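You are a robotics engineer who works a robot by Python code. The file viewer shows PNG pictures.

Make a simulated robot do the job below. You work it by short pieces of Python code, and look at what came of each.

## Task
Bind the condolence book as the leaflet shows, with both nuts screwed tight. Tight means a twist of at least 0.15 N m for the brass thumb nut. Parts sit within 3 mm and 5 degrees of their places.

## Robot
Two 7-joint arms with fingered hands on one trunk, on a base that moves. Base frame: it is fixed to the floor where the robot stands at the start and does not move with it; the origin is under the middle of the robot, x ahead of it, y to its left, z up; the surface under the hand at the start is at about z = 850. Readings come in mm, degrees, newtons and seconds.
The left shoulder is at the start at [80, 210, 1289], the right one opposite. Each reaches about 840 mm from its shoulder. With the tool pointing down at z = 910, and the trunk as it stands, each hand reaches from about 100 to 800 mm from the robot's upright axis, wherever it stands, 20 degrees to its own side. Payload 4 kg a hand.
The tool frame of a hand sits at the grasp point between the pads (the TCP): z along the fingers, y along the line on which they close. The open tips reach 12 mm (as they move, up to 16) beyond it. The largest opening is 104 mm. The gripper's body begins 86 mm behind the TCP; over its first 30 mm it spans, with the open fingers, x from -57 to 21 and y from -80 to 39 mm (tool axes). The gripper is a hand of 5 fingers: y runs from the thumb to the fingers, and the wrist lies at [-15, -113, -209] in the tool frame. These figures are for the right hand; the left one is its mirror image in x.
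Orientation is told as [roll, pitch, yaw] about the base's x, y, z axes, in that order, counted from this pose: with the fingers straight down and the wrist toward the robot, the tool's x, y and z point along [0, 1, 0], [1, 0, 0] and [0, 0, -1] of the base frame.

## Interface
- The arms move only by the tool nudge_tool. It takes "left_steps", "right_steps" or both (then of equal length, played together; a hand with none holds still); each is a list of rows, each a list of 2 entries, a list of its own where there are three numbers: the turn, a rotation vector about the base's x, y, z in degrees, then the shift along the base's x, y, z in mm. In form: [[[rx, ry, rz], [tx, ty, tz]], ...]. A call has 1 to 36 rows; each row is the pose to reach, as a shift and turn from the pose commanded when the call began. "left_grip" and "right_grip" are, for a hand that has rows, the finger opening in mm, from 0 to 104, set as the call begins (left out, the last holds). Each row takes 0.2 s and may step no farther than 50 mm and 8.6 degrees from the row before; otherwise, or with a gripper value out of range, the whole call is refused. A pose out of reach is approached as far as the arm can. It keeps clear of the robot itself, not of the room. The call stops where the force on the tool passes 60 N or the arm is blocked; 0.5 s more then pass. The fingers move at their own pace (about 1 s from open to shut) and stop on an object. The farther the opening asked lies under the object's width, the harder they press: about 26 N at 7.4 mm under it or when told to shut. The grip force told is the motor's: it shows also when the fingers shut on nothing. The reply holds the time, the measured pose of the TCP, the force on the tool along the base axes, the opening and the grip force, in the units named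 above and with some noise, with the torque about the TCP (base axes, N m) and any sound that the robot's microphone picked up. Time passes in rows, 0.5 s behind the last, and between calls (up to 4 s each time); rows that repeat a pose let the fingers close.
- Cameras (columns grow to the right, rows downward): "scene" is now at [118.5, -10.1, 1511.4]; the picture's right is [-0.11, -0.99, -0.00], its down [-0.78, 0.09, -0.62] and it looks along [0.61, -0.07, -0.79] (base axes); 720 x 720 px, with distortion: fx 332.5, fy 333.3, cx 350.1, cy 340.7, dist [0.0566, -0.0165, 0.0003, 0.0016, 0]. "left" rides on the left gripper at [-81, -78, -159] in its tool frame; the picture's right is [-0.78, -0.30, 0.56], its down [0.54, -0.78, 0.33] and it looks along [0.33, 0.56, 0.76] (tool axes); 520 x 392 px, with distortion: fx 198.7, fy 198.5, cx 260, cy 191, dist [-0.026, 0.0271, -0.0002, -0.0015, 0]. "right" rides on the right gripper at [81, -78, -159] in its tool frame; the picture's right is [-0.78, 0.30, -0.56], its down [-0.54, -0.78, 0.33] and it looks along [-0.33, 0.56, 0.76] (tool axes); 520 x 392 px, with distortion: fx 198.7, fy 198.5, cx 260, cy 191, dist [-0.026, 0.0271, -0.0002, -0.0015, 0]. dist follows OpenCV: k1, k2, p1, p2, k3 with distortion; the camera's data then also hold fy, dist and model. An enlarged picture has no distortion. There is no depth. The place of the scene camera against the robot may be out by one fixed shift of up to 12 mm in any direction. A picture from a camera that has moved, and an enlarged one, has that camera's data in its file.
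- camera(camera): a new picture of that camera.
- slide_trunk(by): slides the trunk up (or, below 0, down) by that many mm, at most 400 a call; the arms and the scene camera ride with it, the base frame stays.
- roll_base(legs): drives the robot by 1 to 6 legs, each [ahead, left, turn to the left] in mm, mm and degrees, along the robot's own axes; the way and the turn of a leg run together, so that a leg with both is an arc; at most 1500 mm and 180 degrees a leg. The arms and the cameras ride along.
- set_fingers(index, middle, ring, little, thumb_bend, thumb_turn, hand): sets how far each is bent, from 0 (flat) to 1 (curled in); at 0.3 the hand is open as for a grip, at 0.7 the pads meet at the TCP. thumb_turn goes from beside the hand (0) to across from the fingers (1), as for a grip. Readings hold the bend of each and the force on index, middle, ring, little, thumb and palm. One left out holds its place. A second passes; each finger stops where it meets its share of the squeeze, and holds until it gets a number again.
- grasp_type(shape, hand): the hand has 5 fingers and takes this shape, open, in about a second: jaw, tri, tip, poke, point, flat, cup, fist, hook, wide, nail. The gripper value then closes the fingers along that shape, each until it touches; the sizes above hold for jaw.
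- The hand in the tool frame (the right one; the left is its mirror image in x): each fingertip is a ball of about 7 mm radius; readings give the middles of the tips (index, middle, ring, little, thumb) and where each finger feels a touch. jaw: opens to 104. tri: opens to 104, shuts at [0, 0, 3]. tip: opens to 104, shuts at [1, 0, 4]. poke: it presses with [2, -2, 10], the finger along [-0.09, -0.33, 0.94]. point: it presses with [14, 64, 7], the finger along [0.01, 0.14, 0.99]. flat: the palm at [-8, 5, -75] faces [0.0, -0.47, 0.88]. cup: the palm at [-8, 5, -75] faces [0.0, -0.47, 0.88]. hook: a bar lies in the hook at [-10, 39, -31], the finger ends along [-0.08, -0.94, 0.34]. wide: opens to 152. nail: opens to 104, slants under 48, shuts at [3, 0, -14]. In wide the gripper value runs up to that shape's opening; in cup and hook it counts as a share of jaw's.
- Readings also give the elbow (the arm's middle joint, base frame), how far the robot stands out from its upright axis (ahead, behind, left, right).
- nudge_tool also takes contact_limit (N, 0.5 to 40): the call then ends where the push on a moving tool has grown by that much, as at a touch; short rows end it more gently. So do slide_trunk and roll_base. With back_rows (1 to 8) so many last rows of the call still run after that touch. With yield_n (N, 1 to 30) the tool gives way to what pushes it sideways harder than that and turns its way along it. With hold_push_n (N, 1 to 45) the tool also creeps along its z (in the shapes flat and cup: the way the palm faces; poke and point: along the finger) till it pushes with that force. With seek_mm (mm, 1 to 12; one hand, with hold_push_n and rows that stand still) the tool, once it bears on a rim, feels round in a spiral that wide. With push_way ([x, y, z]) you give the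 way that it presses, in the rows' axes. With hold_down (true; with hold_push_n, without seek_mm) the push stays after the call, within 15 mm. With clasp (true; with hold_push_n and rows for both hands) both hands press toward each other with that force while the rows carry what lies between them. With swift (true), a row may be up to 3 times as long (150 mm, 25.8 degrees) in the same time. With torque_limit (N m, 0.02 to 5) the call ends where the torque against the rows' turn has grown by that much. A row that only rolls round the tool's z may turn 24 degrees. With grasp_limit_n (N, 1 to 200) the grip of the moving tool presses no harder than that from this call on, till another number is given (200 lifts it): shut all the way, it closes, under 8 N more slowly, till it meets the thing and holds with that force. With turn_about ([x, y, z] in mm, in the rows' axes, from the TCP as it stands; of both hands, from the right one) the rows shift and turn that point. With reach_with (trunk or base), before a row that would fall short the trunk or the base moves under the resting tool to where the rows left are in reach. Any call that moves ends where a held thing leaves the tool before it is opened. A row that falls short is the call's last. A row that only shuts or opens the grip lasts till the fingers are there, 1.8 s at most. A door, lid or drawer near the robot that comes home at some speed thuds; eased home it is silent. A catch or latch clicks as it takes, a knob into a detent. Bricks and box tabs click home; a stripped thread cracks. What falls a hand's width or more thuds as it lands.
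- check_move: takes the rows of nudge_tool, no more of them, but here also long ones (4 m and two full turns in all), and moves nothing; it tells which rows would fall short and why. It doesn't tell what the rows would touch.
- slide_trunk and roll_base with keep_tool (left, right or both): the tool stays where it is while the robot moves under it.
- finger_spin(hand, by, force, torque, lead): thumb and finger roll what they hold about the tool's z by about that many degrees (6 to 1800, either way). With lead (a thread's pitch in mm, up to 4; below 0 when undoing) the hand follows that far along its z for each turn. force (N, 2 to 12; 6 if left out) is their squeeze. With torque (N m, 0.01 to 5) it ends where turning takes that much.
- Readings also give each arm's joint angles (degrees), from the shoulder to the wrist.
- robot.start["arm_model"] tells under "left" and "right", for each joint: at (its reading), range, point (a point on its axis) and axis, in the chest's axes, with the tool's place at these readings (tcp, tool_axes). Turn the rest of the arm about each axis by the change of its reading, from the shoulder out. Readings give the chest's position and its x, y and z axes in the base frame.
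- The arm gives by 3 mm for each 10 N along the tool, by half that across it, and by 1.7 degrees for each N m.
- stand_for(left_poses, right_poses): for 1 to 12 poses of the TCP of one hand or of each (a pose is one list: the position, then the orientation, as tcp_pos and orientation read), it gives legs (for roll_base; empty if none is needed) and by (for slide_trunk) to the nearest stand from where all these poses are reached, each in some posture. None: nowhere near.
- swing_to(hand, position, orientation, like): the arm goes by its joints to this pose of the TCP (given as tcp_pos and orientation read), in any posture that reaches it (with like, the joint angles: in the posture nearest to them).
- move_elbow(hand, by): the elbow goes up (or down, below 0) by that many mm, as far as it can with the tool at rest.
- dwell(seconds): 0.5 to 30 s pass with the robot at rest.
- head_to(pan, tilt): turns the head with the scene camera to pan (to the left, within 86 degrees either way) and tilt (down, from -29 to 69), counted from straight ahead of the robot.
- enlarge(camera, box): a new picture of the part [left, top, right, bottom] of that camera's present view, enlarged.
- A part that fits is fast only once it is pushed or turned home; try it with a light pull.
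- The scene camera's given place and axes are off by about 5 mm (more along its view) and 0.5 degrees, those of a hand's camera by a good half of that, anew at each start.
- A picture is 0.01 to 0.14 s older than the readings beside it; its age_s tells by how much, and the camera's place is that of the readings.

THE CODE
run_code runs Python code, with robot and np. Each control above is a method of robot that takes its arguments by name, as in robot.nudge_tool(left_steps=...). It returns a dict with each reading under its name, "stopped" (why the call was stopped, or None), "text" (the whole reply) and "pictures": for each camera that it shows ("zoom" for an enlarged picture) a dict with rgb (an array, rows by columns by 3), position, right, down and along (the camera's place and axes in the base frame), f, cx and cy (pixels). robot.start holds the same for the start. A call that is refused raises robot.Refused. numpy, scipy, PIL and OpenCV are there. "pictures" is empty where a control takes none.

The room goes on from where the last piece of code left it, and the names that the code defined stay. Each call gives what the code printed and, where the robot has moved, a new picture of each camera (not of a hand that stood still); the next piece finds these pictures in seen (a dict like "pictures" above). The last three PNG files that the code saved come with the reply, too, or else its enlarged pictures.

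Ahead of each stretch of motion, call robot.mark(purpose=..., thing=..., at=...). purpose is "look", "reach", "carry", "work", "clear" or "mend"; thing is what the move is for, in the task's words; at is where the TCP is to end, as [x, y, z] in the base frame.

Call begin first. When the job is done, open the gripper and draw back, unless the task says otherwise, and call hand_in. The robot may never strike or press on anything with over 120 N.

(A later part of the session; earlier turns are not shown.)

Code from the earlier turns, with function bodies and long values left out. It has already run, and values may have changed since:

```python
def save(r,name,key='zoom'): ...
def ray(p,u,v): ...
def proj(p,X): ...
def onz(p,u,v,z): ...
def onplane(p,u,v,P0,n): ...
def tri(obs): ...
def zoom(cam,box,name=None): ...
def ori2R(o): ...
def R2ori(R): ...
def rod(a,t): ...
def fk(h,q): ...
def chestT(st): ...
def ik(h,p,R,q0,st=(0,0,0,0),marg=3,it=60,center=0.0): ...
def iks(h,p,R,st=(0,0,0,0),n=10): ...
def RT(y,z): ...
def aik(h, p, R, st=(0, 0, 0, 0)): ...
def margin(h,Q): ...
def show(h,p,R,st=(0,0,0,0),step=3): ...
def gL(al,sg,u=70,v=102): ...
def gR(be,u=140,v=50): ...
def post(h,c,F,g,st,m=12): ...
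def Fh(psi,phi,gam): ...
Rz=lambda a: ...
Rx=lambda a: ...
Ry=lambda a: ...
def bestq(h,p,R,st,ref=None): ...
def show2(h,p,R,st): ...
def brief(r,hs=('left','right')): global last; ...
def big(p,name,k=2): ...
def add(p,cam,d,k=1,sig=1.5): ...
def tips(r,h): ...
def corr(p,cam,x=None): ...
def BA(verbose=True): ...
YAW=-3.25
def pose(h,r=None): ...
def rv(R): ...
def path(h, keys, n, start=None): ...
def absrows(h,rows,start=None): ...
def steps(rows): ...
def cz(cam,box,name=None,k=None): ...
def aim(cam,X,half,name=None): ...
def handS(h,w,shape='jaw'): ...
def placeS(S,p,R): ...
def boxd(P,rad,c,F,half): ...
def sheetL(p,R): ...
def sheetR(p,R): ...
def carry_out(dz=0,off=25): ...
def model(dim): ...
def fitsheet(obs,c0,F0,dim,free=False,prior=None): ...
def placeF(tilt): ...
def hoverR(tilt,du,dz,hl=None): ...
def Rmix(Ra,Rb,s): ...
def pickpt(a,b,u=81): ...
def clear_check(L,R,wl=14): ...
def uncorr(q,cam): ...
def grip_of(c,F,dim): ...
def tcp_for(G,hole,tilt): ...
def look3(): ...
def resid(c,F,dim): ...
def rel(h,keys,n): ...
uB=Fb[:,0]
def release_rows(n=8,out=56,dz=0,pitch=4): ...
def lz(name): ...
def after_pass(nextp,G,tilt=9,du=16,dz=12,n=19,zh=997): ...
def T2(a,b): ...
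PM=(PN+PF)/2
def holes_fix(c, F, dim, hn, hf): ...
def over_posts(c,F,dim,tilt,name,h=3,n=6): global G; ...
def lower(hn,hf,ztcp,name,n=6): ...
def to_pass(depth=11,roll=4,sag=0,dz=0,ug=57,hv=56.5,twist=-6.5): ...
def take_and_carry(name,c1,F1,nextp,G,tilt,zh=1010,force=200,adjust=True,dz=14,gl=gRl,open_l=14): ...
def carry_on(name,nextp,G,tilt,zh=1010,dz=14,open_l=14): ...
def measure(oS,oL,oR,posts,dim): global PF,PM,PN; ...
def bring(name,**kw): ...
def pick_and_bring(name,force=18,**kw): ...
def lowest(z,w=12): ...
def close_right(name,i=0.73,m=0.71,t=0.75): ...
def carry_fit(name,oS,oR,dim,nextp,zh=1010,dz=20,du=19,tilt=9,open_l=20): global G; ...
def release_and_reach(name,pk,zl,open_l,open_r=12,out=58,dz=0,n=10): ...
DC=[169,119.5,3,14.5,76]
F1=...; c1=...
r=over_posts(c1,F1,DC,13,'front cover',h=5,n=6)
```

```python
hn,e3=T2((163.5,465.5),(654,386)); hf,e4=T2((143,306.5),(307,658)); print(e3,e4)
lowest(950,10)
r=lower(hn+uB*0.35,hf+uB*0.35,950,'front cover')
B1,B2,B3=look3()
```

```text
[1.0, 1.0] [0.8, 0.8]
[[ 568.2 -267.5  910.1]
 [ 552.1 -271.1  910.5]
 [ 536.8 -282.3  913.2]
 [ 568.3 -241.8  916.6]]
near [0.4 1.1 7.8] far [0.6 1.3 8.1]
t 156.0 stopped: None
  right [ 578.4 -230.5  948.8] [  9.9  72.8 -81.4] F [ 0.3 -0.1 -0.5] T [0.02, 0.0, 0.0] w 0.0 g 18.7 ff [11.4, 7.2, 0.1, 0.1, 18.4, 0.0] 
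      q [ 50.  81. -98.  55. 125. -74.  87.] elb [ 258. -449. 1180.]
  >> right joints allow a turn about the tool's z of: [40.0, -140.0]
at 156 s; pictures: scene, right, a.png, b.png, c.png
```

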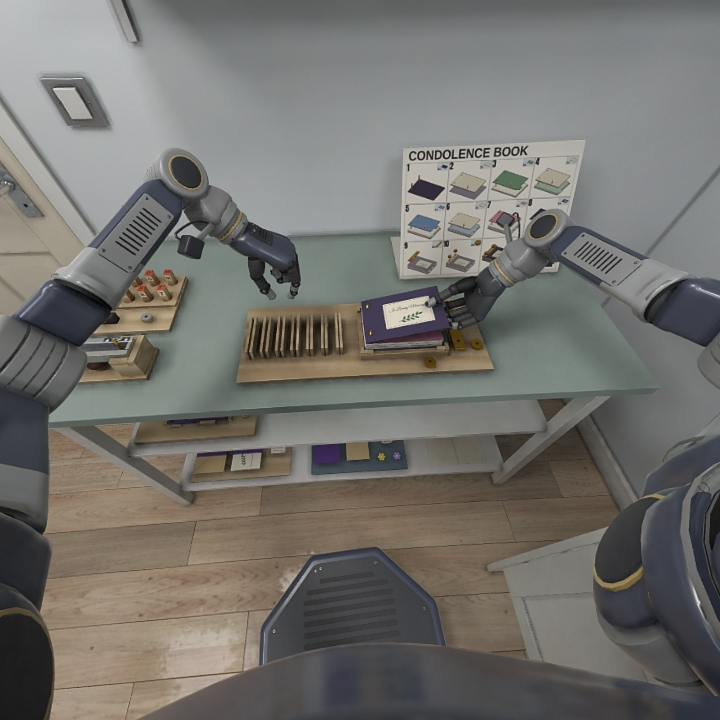

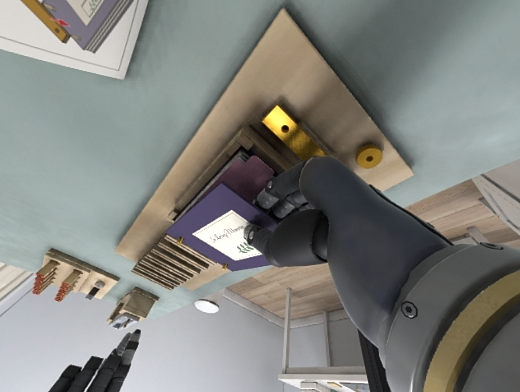

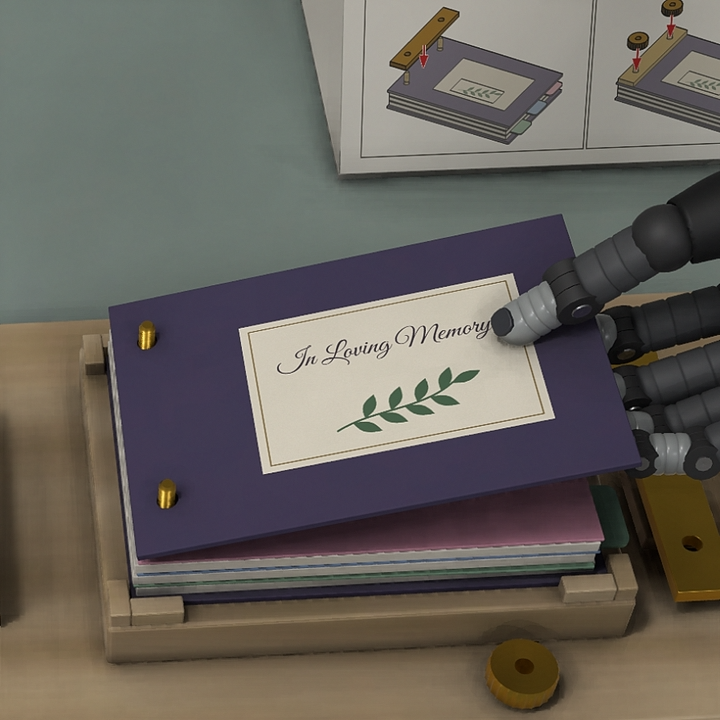

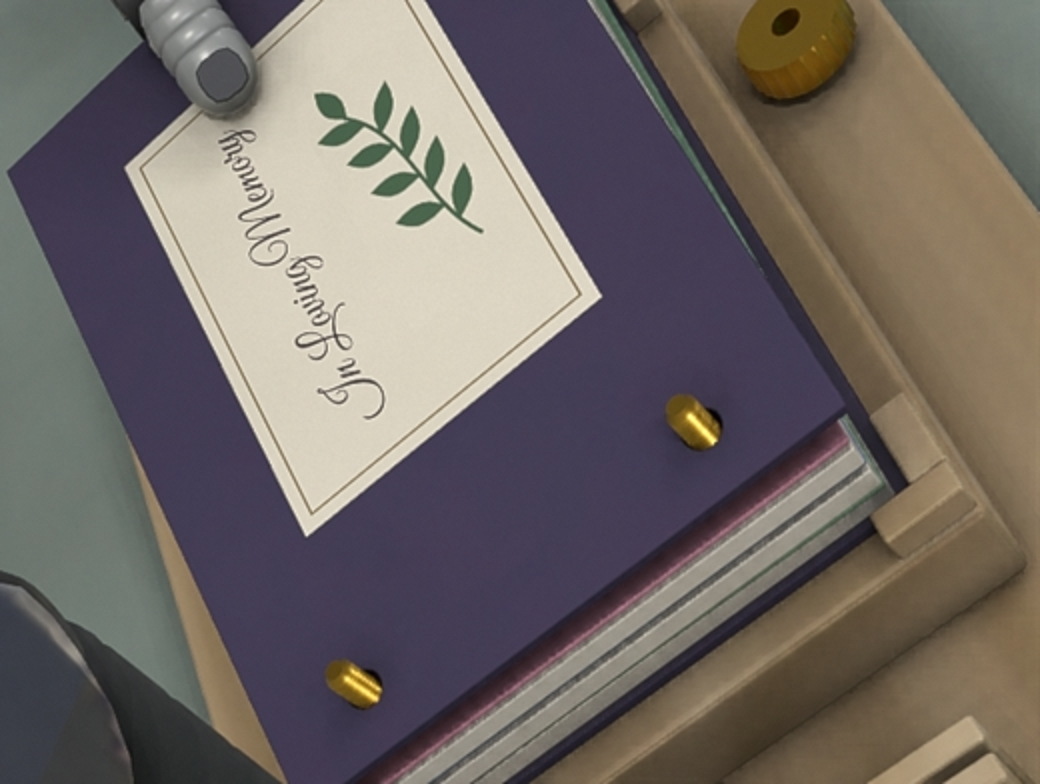

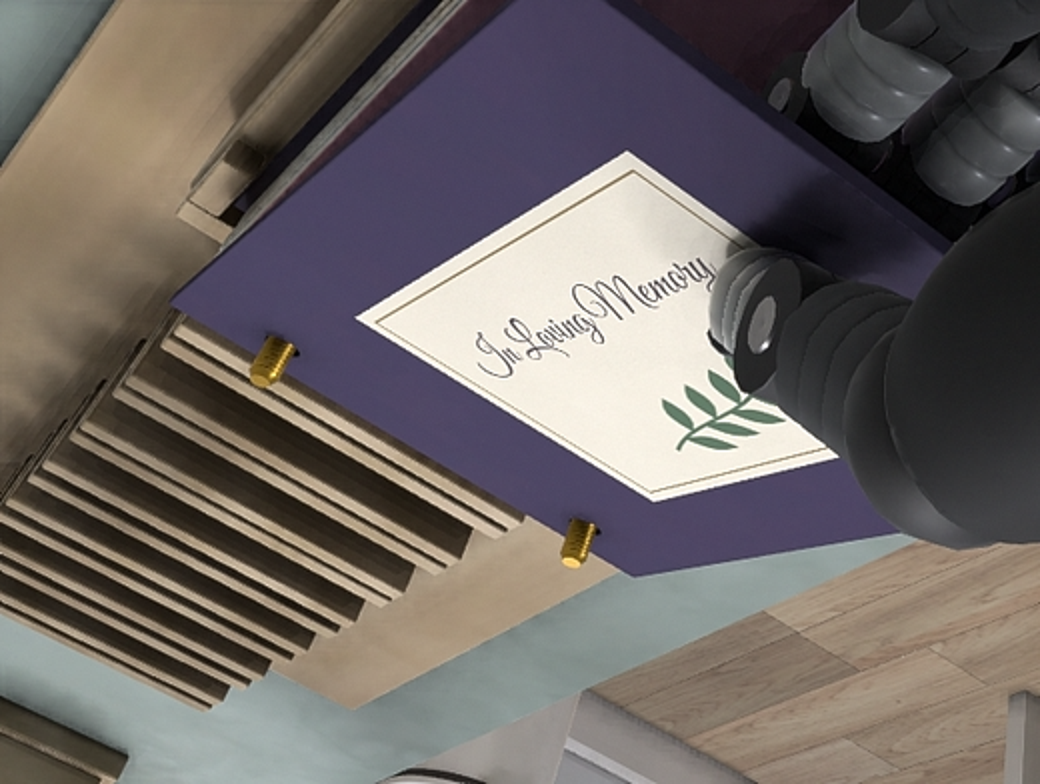

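```python
st=(-1,-2,0,-70)
Rbar=Rz(YAW)@Rx(10)@RT([0,1,0],[0,0,-1]); print(Rbar.round(2),R2ori(Rbar))
def show3(h,p,R):
    Q,E,W=aik(h,p,R,st); ok=(Q[:,1]>0)&(E[:,1]<-240)&(margin(h,Q)>15)
    print(np.array(p),'wrist',W.round()); o=np.lexsort((E[ok][:,2],Q[ok][:,5]>0))
    for q,e in list(zip(Q[ok][o],E[ok][o]))[::3]: print('     ',q.round(0),'elb',e.round(0),'m',round(margin(h,q)))
show3('right',[571,-316,950],Rbar); show3('right',[571,-316,878],Rbar); show3('right',[582,-120,930],Rbar)
show3('right',[487,-221,876],ori2R([0,0,80])); show3('right',[620,-105,930],ori2R([0,0,60]))
C1=aim('scene',pose('left')[0]+[15,0,25],35,'a.png'); C2=aim('left',pose('left')[0]+[10,0,25],45,'b.png'); C3=aim('right',pose('left')[0]+[10,0,25],45,'c.png')
```

```text
[[-1.   0.1  0. ]
 [ 0.1  1.   0.2]
 [ 0.   0.2 -1. ]] [  0.  -10.   86.8]
[ 571 -316  950] wrist [ 577. -465. 1136.]
      [ 40.  71. -54.  33.  97. -99. -96.] elb [ 284. -405. 1114.] m 16
      [ 43.  76. -72.  33. 114. -95. -98.] elb [ 280. -421. 1142.] m 20
      [  44.   81.  -90.   33.  131.  -90. -101.] elb [ 281. -429. 1173.] m 25
      [  43.   86. -107.   33.  149.  -87. -104.] elb [ 287. -428. 1205.] m 15
      [ 42.  74. -66.  33. -72.  96.  83.] elb [ 281. -417. 1132.] m 19
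      [ 44.  79. -84.  33. -54.  92.  80.] elb [ 280. -428. 1163.] m 23
      [  43.   84. -101.   33.  -37.   88.   77.] elb [ 285. -430. 1195.] m 27
      [  42.   89. -118.   33.  -20.   86.   73.] elb [ 293. -423. 1225.] m 29
[ 571 -316  878] wrist [ 577. -465. 1064.]
      [  33.   64.  -31.   23.   73.  -99. -107.] elb [ 294. -364. 1075.] m 16
      [  36.   67.  -50.   23.   91.  -96. -106.] elb [ 289. -383. 1090.] m 19
      [  38.   70.  -69.   23.  108.  -92. -107.] elb [ 288. -398. 1110.] m 21
      [  39.   73.  -87.   23.  126.  -89. -108.] elb [ 291. -407. 1133.] m 21
      [  39.   77. -104.   23.  144.  -87. -111.] elb [ 297. -409. 1157.] m 20
      [  18.   82.  129.   23.  -86.  -97. -129.] elb [ 369. -287. 1188.] m 18
      [ 35.  66. -44.  23. -95.  97.  74.] elb [ 290. -377. 1084.] m 18
      [ 38.  69. -63.  23. -78.  93.  74.] elb [ 288. -394. 1103.] m 21
      [ 39.  72. -81.  23. -60.  90.  72.] elb [ 289. -405. 1125.] m 21
      [ 39.  76. -98.  23. -42.  87.  70.] elb [ 294. -409. 1149.] m 21
      [  38.   79. -116.   23.  -25.   85.   67.] elb [ 303. -407. 1173.] m 21
      [ 17.  81. 123.  23. 100.  98.  51.] elb [ 370. -282. 1182.] m 17
[ 582 -120  930] wrist [ 588. -269. 1116.]
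      [ 12.  53. -13.  52.  58. -98. -79.] elb [ 302. -263. 1024.] m 17
      [ 21.  56. -34.  52.  75. -91. -76.] elb [ 300. -307. 1040.] m 24
      [ 28.  62. -54.  52.  91. -84. -75.] elb [ 302. -345. 1068.] m 31
      [ 32.  69. -72.  52. 107. -76. -76.] elb [ 306. -372. 1105.] m 39
      [ 33.  76. -88.  52. 125. -69. -79.] elb [ 314. -386. 1149.] m 39
      [  32.   84. -104.   52.  143.  -63.  -85.] elb [ 323. -386. 1195.] m 21
      [  18.   55.  -27.   52. -111.   94.  104.] elb [ 301. -293. 1033.] m 21
      [ 26.  60. -47.  52. -95.  86. 105.] elb [ 301. -333. 1057.] m 29
      [ 31.  66. -66.  52. -78.  78. 105.] elb [ 304. -364. 1092.] m 37
      [ 33.  74. -83.  52. -61.  71. 102.] elb [ 311. -383. 1134.] m 44
      [ 33.  82. -99.  52. -43.  65.  97.] elb [ 320. -388. 1180.] m 42
      [  30.   89. -115.   52.  -24.   61.   89.] elb [ 330. -378. 1224.] m 32
      [  26.   96. -131.   52.   -3.   59.   81.] elb [ 341. -355. 1263.] m 16
[ 487 -221  876] wrist [ 482. -335. 1085.]
      [ 45.  40. -44.  78.  64. -97. -71.] elb [ 200. -349.  982.] m 18
      [ 54.  49. -65.  78.  79. -86. -68.] elb [ 196. -401. 1018.] m 29
      [ 58.  60. -81.  78.  93. -75. -67.] elb [ 201. -440. 1068.] m 40
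      [ 58.  71. -96.  78. 107. -64. -69.] elb [ 213. -464. 1126.] m 49
      [  56.   82. -109.   78.  124.  -54.  -75.] elb [ 232. -468. 1187.] m 38
      [  51.   93. -123.   78.  145.  -46.  -85.] elb [ 256. -453. 1245.] m 19
      [  52.   46.  -59.   78. -106.   90.  111.] elb [ 197. -385. 1004.] m 25
      [ 57.  56. -76.  78. -92.  79. 113.] elb [ 198. -429. 1050.] m 36
      [ 59.  68. -91.  78. -78.  68. 112.] elb [ 208. -458. 1106.] m 47
      [  57.   79. -105.   78.  -62.   57.  108.] elb [ 225. -469. 1167.] m 42
      [  53.   89. -118.   78.  -42.   48.   99.] elb [ 248. -460. 1226.] m 29
[ 620 -105  930] wrist [ 576. -211. 1139.]
      [  7.  52. -15.  59.  42. -86. -50.] elb [ 302. -245. 1020.] m 29
      [ 17.  56. -37.  59.  57. -79. -44.] elb [ 305. -293. 1039.] m 36
      [ 25.  62. -56.  59.  71. -72. -40.] elb [ 310. -333. 1071.] m 43
      [ 29.  70. -73.  59.  86. -63. -38.] elb [ 317. -362. 1113.] m 52
      [ 30.  79. -89.  59. 102. -54. -39.] elb [ 325. -375. 1163.] m 45
      [  29.   88. -105.   59.  121.  -46.  -43.] elb [ 334. -372. 1214.] m 36
      [  25.   96. -121.   59.  143.  -39.  -52.] elb [ 341. -354. 1261.] m 21
      [  14.   54.  -30.   59. -128.   82.  134.] elb [ 304. -278. 1031.] m 33
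      [  22.   60.  -50.   59. -114.   74.  139.] elb [ 308. -321. 1059.] m 33
      [ 28.  67. -68.  59. -99.  66. 142.] elb [ 315. -354. 1098.] m 30
      [ 30.  76. -84.  59. -83.  57. 142.] elb [ 323. -372. 1146.] m 30
      [  30.   85. -100.   59.  -66.   49.  139.] elb [ 331. -375. 1197.] m 33
      [  27.   93. -115.   59.  -45.   41.  132.] elb [ 339. -362. 1246.] m 31
      [  22.  101. -132.   59.  -20.   37.  120.] elb [ 346. -333. 1289.] m 15
at 156 s; pictures: a.png, b.png, c.png
```

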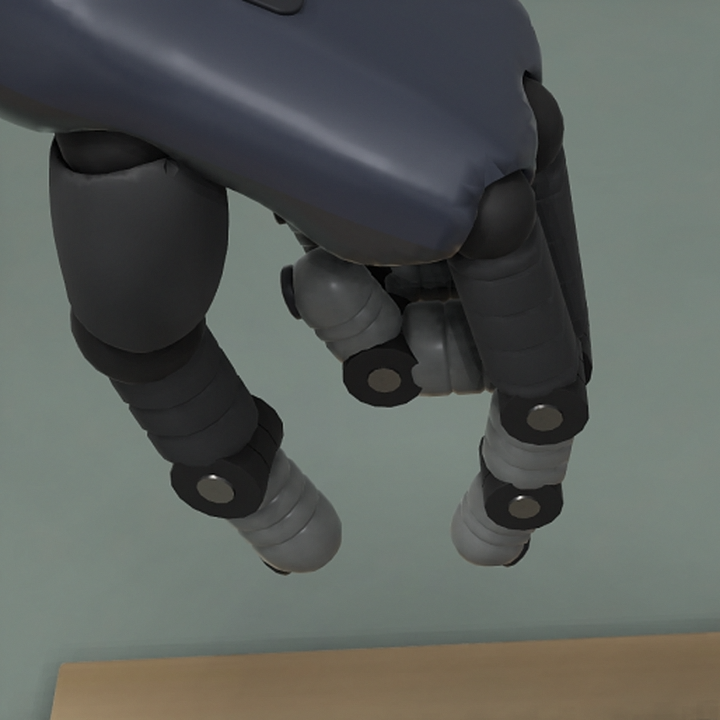

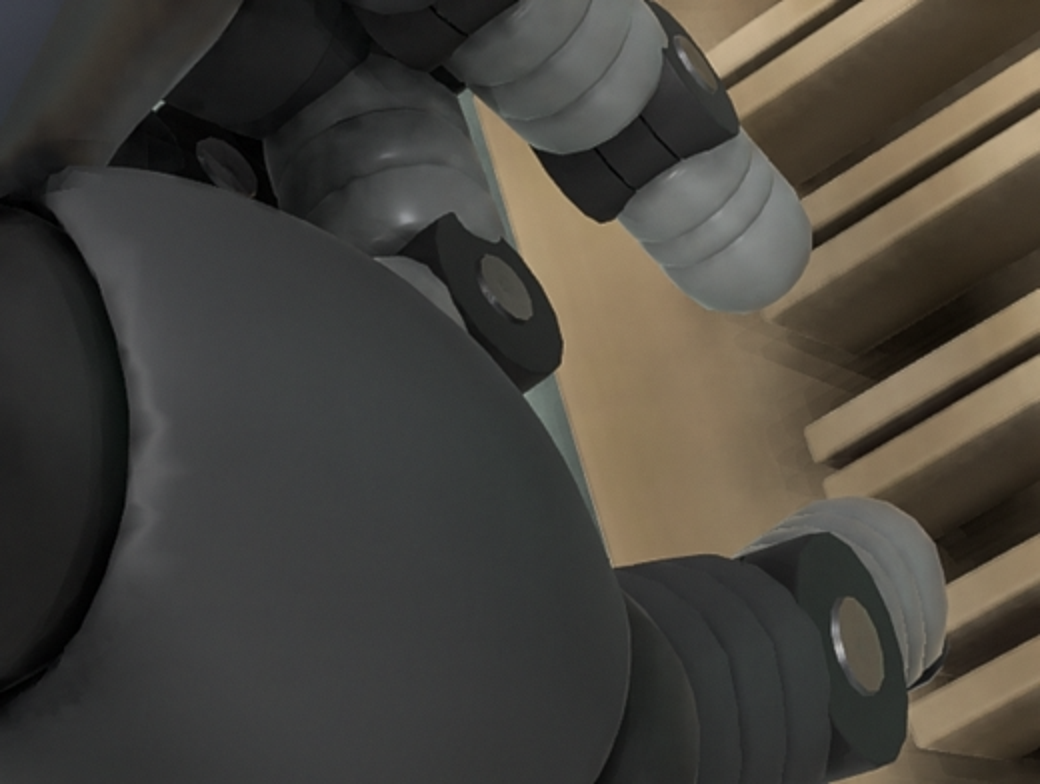

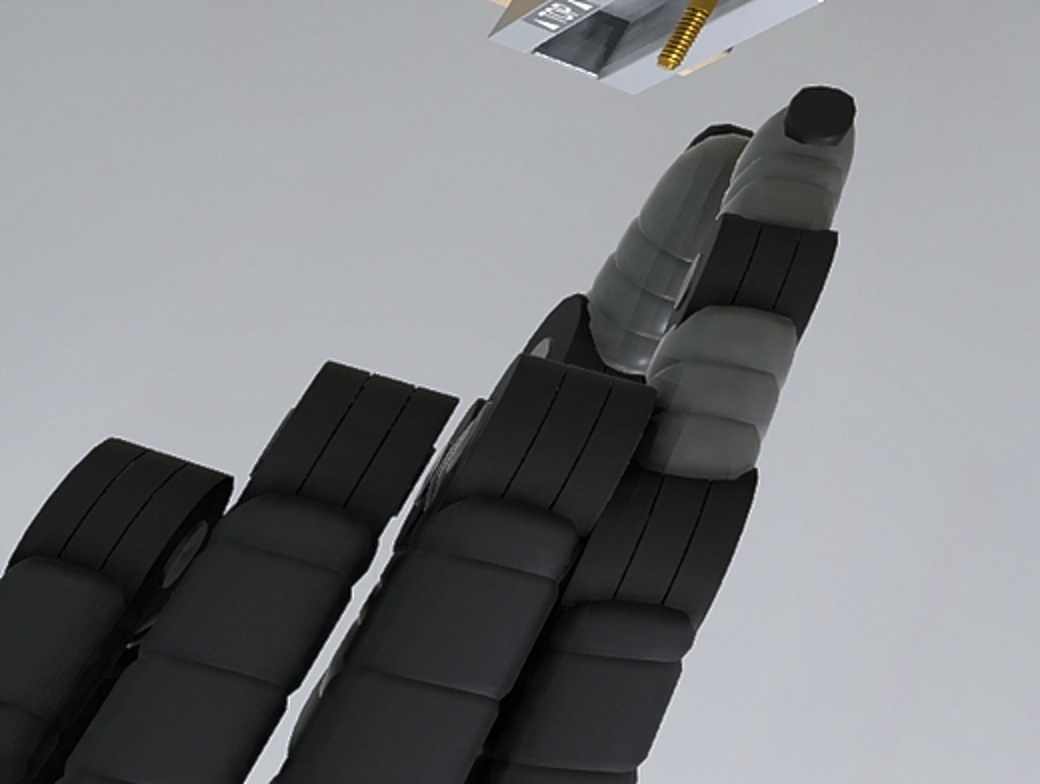

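```python
p0,Rr=pose('right')
robot.mark(purpose='clear',thing='front cover',at=(p0+uB*72+[0,0,35]).round().tolist())
R=path('right',[(2,p0,Rr),(8,p0+uB*56,Rr),(11,p0+uB*72+[0,0,35],Rr)],11)
r=robot.nudge_tool(right_steps=R,right_grip=10); brief(r,['right'])
B1=aim('scene',PM+[0,-110,-20],70,'a.png'); B3=aim('right',[571,-300,879],80,'c.png')
q0=np.array(r['right_joint angles']); pB=np.array([571,-317,945.])
q1,E,m=bestq('right',pB,Rbar,st,np.array([44,81,-90,33,131,-90,-101])); print(q1,m)
c,C=chestT(st)
for s_ in np.linspace(0,1,9):
    t,R_,P,A=fk('right',q0+(q1-q0)*s_); Ps,rad=placeS(handS('right',10),t+c,R_); k=np.argmin(Ps[:,2]-rad)
    print(t+c,'lowest',Ps[k].round(),(Ps[k,2]-rad[k]).round(),'max x',(Ps[:,0]+rad).max().round())
```

```text
t 159.2 stopped: None
  right [ 574.7 -304.   984.7] [ 10.   72.8 -81.4] F [ 0.  -0.4 -0.6] T [0.0, -0.03, 0.0] w 9.2 g 0.0 ff [0.1, 0.0, 0.1, 0.0, 0.0, 0.0] 
      q [ 53.  85. -96.  47. 127. -84.  80.] elb [ 244. -460. 1200.]
  >> right joints allow a turn about the tool's z of: [30.0, -140.0]
[  43.4   80.6  -90.1   31.9  131.3  -90.3 -101.2] 24.72130587588461
[ 571.1 -303.1  988.3] lowest [ 561. -342.  957.] 948.0 max x 671.0
[ 561.3 -296.6  991.1] lowest [ 545. -359.  956.] 947.0 max x 667.0
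[ 551.2 -294.6  990.3] lowest [ 563. -357.  955.] 946.0 max x 650.0
[ 543.1 -296.5  986.1] lowest [ 559. -337.  954.] 946.0 max x 624.0
[ 538.7 -301.3  979. ] lowest [ 573. -334.  953.] 945.0 max x 615.0
[ 539.2 -307.5  970. ] lowest [ 570. -334.  951.] 944.0 max x 626.0
[ 545.1 -313.5  960.5] lowest [ 571. -319.  947.] 940.0 max x 632.0
[ 556.  -317.7  952. ] lowest [ 585. -315.  946.] 939.0 max x 632.0
[ 570.8 -318.9  945.7] lowest [ 570. -331.  941.] 933.0 max x 627.0
at 159 s; pictures: scene, right, a.png, c.png
```

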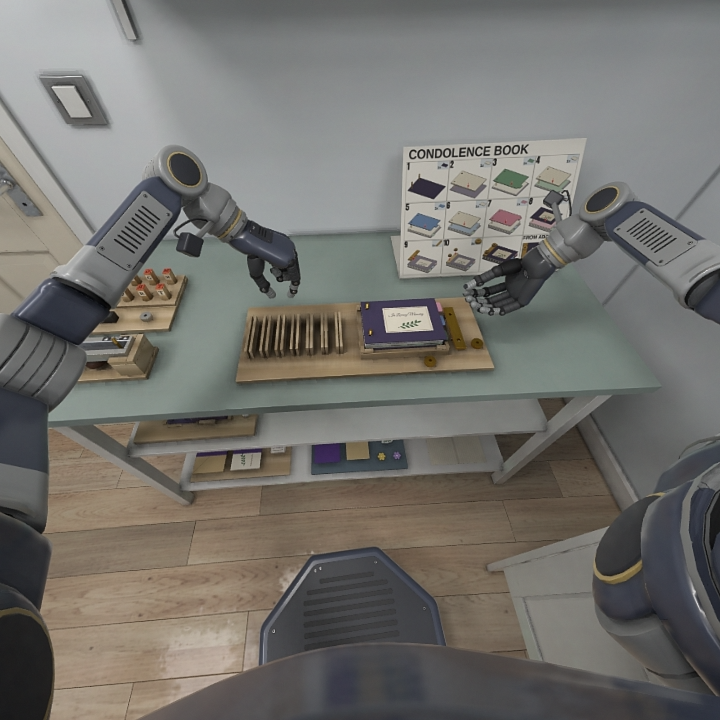

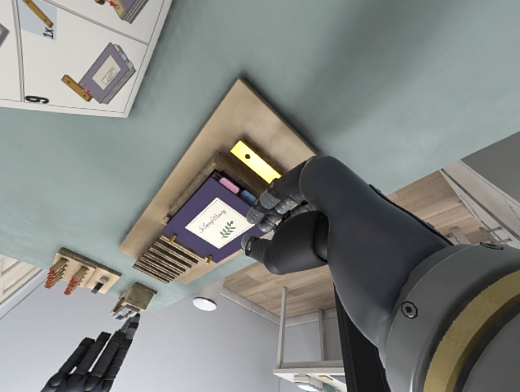

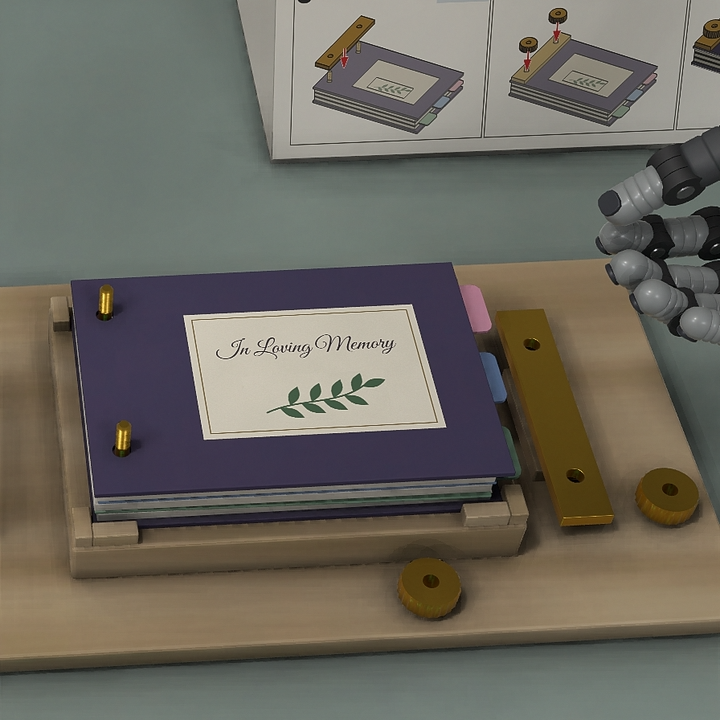

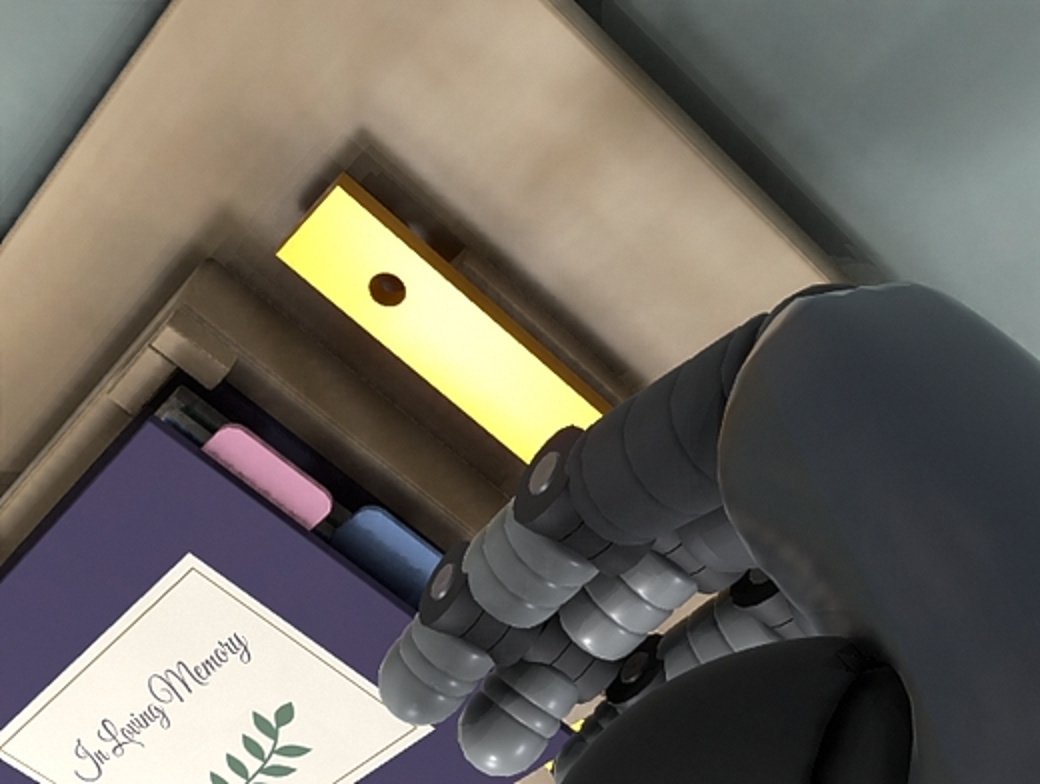

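```python
def T3(a,b): return tri([(B1,*a),(B3,b[0]/2-.25,b[1]/2-.25)])
for n,a,b in (('FL',(497,310),(276,253)),('FR',(544,309),(337,185)),('hole',(531,344),(387,289)),('bluetab',(496,354),(380,509)),('pinktab',(490,329),(331,503)),('coverTF',(452,262),(152,419))): print(n,T3(a,b))
zt=T3((531,344),(387,289))[0][2]
for n,a in (('NR',(613,516)),('NL',(561,517)),('hN',(576,475)),('hF',(531,344))): print(n,onz(B1,*a,zt))
print('nuts',onz(B1,431,581,877.5),onz(B1,669,489,877.5),'dia',np.linalg.norm(onz(B1,399,581,877.5)-onz(B1,462,581,877.5)))
robot.mark(purpose='reach',thing='brass bar',at=[571,-317,876])
r=robot.swing_to(hand='right',position=[571,-317,940],orientation=R2ori(Rbar).tolist(),like=q1.tolist()); brief(r,['right'])
r=robot.grasp_type(shape='tip',hand='right'); brief(r,['right']); print(r['right_fingertips'])
```

```text
FL (array([ 630.3, -291.1,  879.1]), [1.0, 1.0])
FR (array([ 628.7, -312.5,  879.3]), [0.5, 0.5])
hole (array([ 608.2, -300.4,  878.9]), [0.7, 0.7])
bluetab (array([ 583.1, -271.5,  903.1]), [0.8, 0.8])
pinktab (array([ 592.9, -270.2,  908.8]), [0.6, 0.6])
coverTF (array([ 631.6, -263.7,  911.6]), [1.1, 1.1])
NR [ 509.9 -305.3  878.9]
NL [ 511.8 -283.5  878.9]
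hN [ 532.9 -296.7  878.9]
hF [ 608.9 -300.1  878.9]
nuts [ 487.1 -221.5  877.5] [ 522.1 -334.3  877.5] dia 25.715333142843203
t 163.2 stopped: None
  right [ 571.8 -316.7  940.2] [-0.1 -9.9 86.9] F [ 0.4  0.1 -0.5] T [0.02, 0.0, 0.0] w 9.2 g 0.1 ff [0.1, 0.0, 0.0, 0.0, 0.0, 0.2] 
      q [  44.   81.  -91.   34.  132.  -89. -101.] elb [ 279. -430. 1172.]
t 164.1 stopped: None
  right [ 571.6 -317.   940.4] [ 0.1 -9.9 86.7] F [-0.6  0.5  0.2] T [0.0, 0.02, 0.02] w 97.8 g 0.1 ff [0.0, 0.1, 0.0, 0.0, 0.0, 0.1] 
      q [  44.   81.  -91.   34.  132.  -89. -101.] elb [ 279. -430. 1172.]
[[0.1, 57.4, 3.6], [-8.9, -3.6, -45.2], [-24.9, -7.8, -50.6], [-36.2, -9.1, -58.5], [0.1, -57.6, 1.7]]
at 164 s; pictures: scene, right
```

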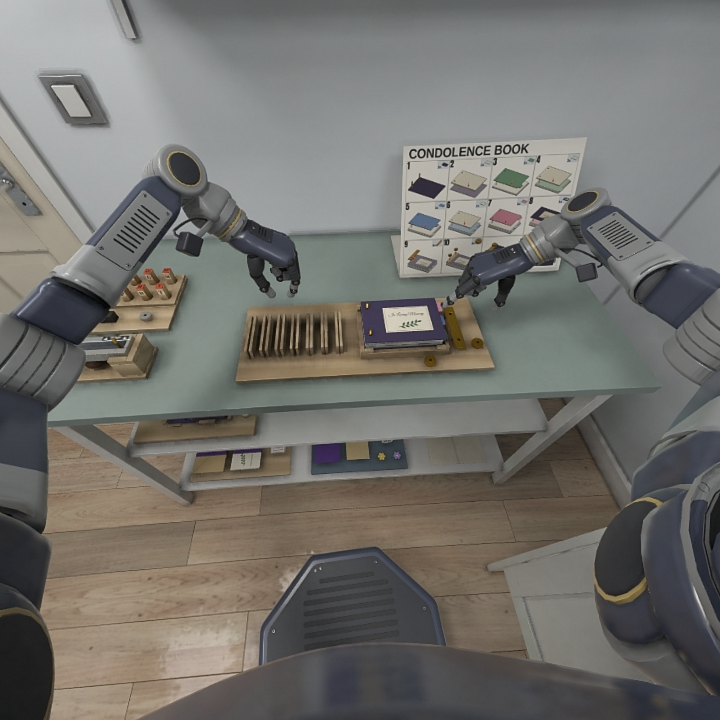

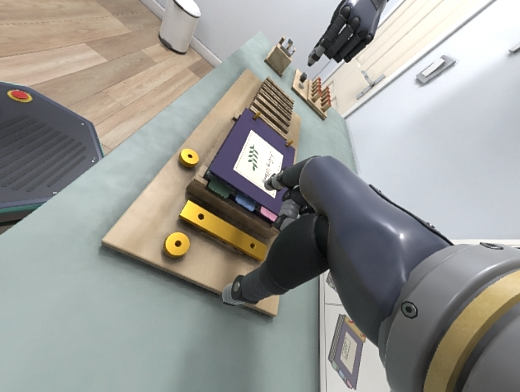

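```python
r=robot.set_fingers(hand='right',index=0.42,thumb_bend=0.745); brief(r,['right']); print(r['right_fingertips'],r['right_bend']); print(tips(r,'right'))
B1=aim('scene',[571,-290,925],45,'a.png'); B3=aim('right',[571,-292,905],75,'c.png')
```

```text
t 167.4 stopped: None
  right [ 571.6 -317.   940.3] [ 0.1 -9.9 86.7] F [ 0.4  0.8 -0.2] T [0.01, 0.0, 0.0] w 32.7 g 0.2 ff [0.1, 0.0, 0.1, 0.1, 0.0, 0.0] 
      q [  44.   81.  -91.   34.  132.  -89. -101.] elb [ 279. -430. 1172.]
[[6.0, 46.3, 3.7], [-9.1, -3.7, -46.3], [-25.0, -7.5, -54.7], [-37.0, -8.3, -62.0], [6.9, -1.3, 0.7]] [0.4, 0.93, 0.95, 0.96, 0.75, 0.99]
[[ 568.3 -270.5  944.6]
 [ 580.1 -329.1  985.3]
 [ 595.7 -335.2  992.9]
 [ 607.6 -337.9  999.9]
 [ 564.6 -317.8  939.4]]
at 167 s; pictures: scene, right, a.png, c.png
```

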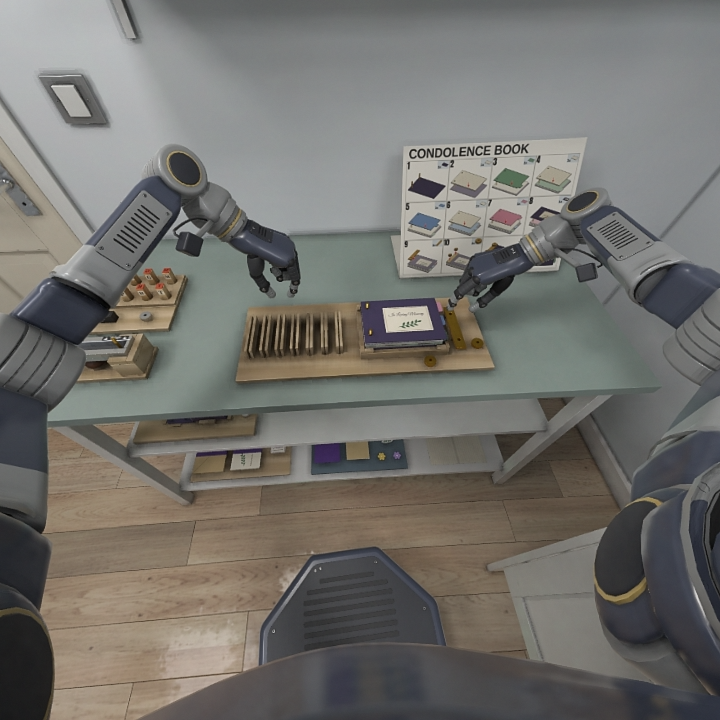

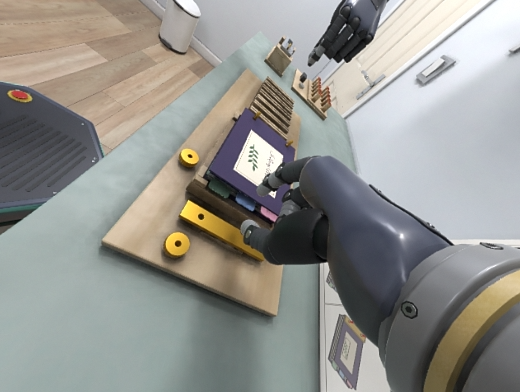

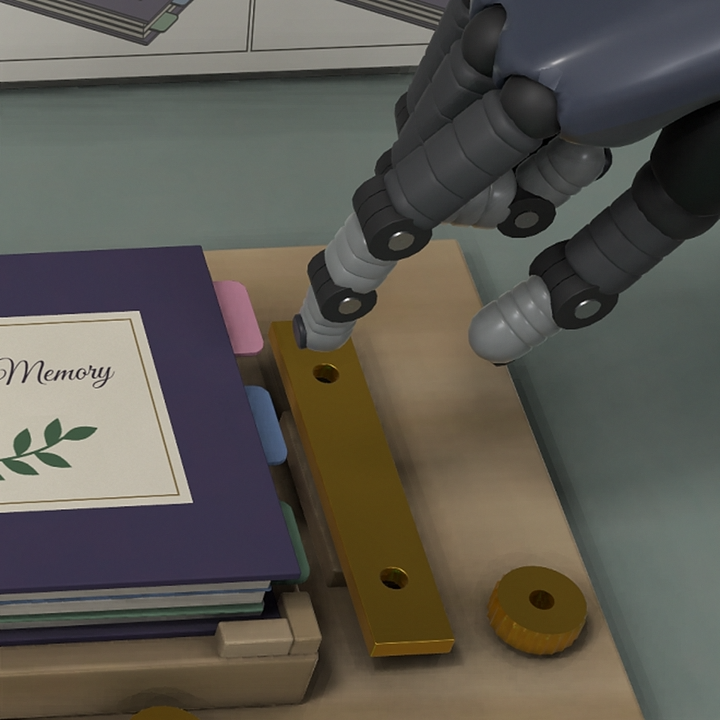

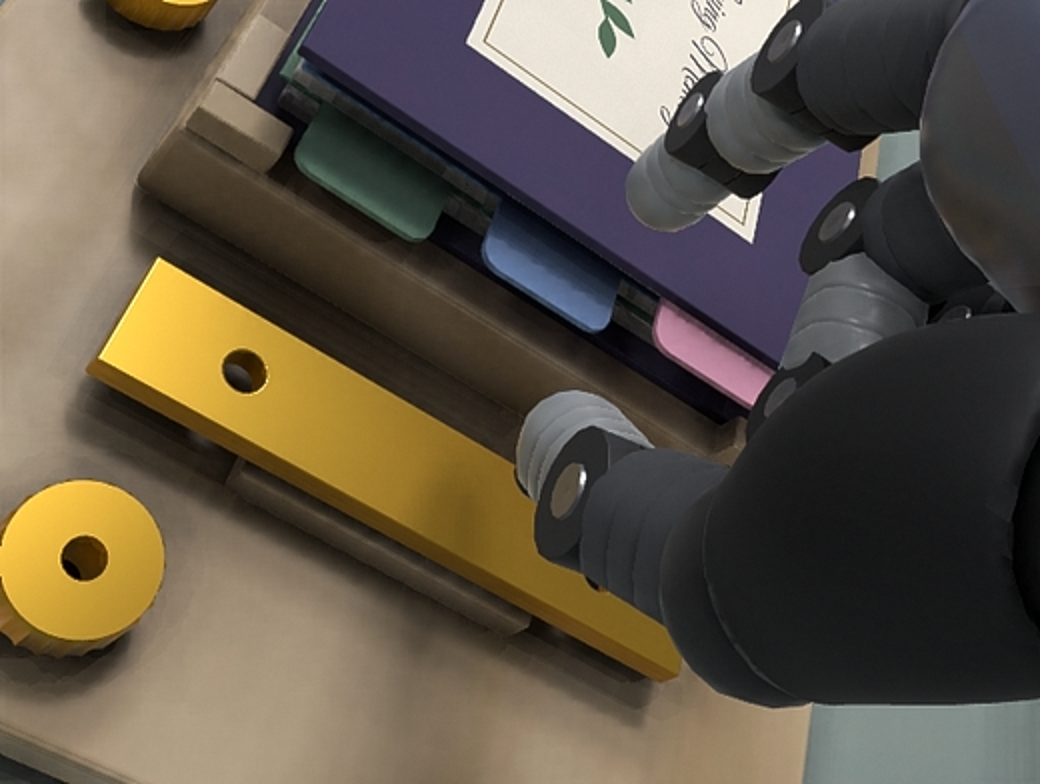

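```python
import inspect
print(last['text'][:3000])
for c in ['scene','right']:
    r=robot.camera(camera=c)
    from PIL import Image
    im=Image.fromarray(r['pictures'][c]['rgb'])
    if c!='scene': im=im.resize((1040,784))
    im.save(c+'.png')
```

```text
time: 167.4
left_tcp_pos: [586.4, 70.9, 1008.6]
left_orientation: [-0.2, 0.2, -93.3]
left_contact_force: [0.4, 0.3, 0.1]
left_mean force: [0.14, 0.09, 0.16]
left_torque: [0.02, 0.02, -0.01]
left_width: 19.5
left_grip_force: 0.1
left_shape: tip
left_bend: [0.62, 0.93, 0.95, 0.96, 0.62, 1.0]
left_finger forces: [0.1, 0.0, 0.0, 0.0, 0.1, 0.0]
left_fingertips: [[1.0, 17.8, 4.2], [7.5, -3.8, -47.8], [25.3, -7.2, -55.3], [36.1, -8.9, -62.9], [-0.4, -17.9, 2.6]]
left_joint angles: [19.7, 78.3, -63.3, 51.1, 97.3, -87.0, -64.8]
left_elbow: [349.2, 323.6, 1147.7]
right_tcp_pos: [571.6, -317.0, 940.3]
right_orientation: [0.1, -9.9, 86.7]
right_contact_force: [0.4, 0.8, -0.2]
right_mean force: [0.15, 0.31, 0.46]
right_torque: [0.01, 0.0, 0.0]
right_width: 32.7
right_grip_force: 0.2
right_shape: fingers
right_bend: [0.4, 0.93, 0.95, 0.96, 0.75, 0.99]
right_finger forces: [0.1, 0.0, 0.1, 0.1, 0.0, 0.0]
right_fingertips: [[6.0, 46.3, 3.7], [-9.1, -3.7, -46.3], [-25.0, -7.5, -54.7], [-37.0, -8.3, -62.0], [6.9, -1.3, 0.7]]
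right_joint angles: [44.3, 80.7, -91.2, 33.6, 132.3, -89.3, -101.1]
right_elbow: [278.6, -430.0, 1171.6]
trunk travel left (down, up): [-594.0, 246.0]
robot x, y, heading: [1.4, 1.0, 0.0]
stands out: [656.0, 270.0, 399.0, 521.0]
chest position: [2.9, -2.8, 1218.9]
chest axes: [[1.0, 0.0, -0.0035], [0.0, 1.0, 0.0007], [0.0035, -0.0007, 1.0]]
head pan, tilt: [-6.4, 51.7]
at 167 s; pictures: scene.png, right.png
```

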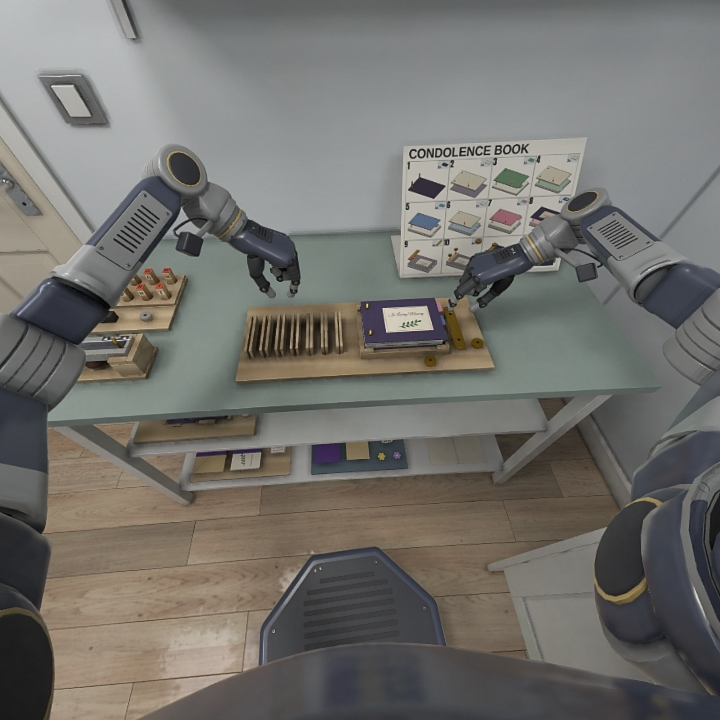

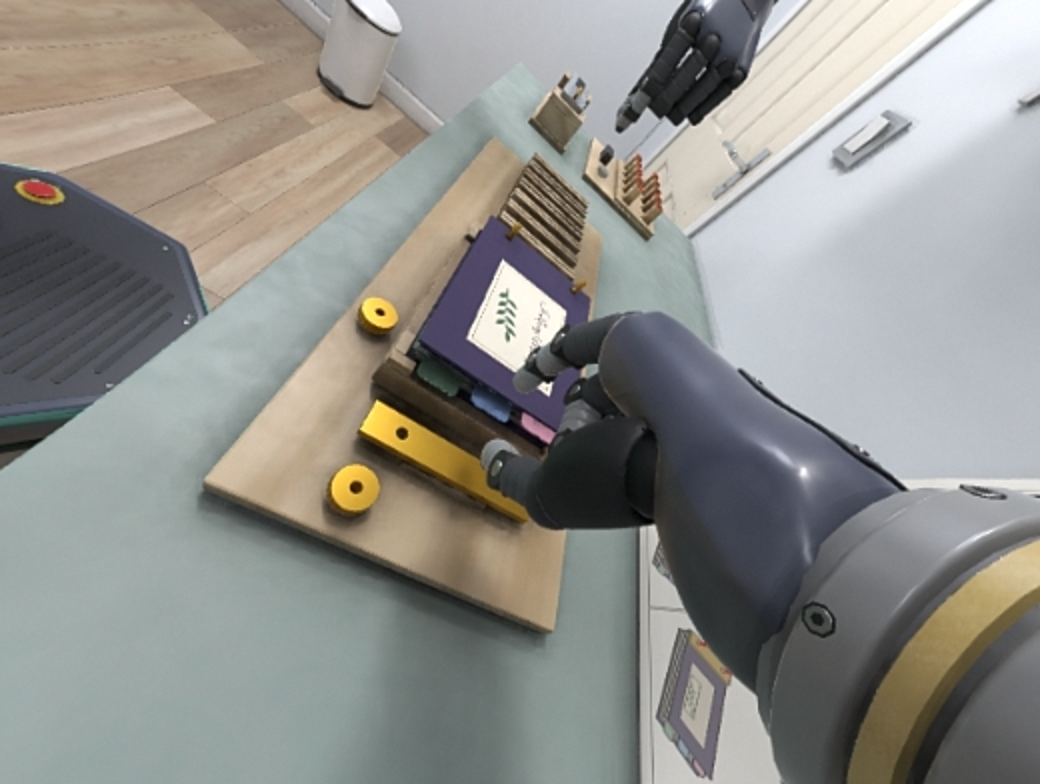

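```python
A=aim('right',np.array([570,-298,890.]),70,'a.png')
B=aim('scene',np.array([560,-290,895.]),45,'b.png')
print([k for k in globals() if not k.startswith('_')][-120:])
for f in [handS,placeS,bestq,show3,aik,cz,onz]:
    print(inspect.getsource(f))
```

```text
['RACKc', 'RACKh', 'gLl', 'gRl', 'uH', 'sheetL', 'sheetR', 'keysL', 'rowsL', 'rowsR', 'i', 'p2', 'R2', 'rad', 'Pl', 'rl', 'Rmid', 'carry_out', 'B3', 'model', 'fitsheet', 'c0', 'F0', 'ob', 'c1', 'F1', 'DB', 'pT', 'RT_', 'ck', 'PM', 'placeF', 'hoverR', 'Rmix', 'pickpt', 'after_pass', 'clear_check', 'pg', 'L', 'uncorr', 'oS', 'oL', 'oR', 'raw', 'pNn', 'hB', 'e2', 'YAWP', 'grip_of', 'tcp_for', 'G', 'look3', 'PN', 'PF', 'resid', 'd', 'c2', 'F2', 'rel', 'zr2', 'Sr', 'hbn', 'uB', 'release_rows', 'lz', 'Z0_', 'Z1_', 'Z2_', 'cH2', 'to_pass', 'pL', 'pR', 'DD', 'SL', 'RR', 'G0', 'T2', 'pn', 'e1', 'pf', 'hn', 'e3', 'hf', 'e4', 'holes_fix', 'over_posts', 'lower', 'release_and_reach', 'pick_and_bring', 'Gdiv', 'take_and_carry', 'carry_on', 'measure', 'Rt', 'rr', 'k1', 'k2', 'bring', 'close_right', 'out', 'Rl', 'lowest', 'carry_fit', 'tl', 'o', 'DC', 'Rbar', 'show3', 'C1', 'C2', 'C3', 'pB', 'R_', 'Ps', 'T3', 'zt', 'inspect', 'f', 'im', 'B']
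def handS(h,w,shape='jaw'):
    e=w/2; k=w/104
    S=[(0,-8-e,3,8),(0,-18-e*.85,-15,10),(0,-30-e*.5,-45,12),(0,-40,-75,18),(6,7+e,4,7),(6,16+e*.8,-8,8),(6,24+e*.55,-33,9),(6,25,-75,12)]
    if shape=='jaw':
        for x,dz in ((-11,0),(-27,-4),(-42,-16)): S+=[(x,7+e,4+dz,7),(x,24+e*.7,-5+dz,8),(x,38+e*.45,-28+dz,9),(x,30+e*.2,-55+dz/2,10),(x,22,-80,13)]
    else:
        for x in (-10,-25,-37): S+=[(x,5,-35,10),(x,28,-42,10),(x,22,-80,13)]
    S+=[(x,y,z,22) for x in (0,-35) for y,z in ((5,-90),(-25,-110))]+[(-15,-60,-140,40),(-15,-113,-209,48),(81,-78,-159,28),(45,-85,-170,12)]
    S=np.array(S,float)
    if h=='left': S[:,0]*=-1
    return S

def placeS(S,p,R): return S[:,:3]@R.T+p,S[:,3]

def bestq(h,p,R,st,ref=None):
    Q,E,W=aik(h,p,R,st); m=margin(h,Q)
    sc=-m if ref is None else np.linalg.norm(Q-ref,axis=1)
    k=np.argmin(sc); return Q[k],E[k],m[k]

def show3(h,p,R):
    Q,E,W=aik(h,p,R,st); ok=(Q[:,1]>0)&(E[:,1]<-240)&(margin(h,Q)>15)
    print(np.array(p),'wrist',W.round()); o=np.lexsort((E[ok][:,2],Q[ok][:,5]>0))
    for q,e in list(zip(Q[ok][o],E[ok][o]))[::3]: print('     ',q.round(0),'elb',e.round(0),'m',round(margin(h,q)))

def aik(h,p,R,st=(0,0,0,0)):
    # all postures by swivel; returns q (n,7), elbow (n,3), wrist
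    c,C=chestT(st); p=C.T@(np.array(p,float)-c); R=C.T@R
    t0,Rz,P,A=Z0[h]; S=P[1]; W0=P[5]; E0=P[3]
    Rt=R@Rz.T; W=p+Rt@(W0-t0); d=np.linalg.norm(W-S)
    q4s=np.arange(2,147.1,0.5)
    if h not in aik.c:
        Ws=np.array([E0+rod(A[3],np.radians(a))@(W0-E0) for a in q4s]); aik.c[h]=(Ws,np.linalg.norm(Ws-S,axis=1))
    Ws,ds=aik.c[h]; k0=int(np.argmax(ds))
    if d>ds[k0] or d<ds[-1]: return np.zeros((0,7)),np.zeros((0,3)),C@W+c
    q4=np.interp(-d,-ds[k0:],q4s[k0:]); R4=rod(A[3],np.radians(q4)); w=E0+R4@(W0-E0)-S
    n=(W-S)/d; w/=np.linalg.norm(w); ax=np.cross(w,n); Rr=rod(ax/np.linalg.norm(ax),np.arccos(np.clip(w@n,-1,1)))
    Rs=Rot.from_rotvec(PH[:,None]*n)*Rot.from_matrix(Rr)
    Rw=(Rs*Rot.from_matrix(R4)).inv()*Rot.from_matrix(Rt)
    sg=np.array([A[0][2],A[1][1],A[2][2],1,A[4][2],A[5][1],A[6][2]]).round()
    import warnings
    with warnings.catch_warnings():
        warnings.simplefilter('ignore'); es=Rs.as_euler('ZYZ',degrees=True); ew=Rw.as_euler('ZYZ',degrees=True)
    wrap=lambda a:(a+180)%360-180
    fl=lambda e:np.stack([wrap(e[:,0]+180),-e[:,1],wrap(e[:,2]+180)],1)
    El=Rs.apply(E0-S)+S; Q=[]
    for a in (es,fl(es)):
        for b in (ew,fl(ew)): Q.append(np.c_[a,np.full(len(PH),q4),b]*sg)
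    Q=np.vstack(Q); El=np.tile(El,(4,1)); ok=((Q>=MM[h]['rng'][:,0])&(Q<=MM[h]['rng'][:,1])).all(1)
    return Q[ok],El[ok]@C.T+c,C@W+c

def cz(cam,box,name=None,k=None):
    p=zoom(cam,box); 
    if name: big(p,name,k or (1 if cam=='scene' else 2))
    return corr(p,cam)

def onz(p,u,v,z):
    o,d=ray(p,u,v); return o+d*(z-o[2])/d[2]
at 167 s; pictures: a.png, b.png
```

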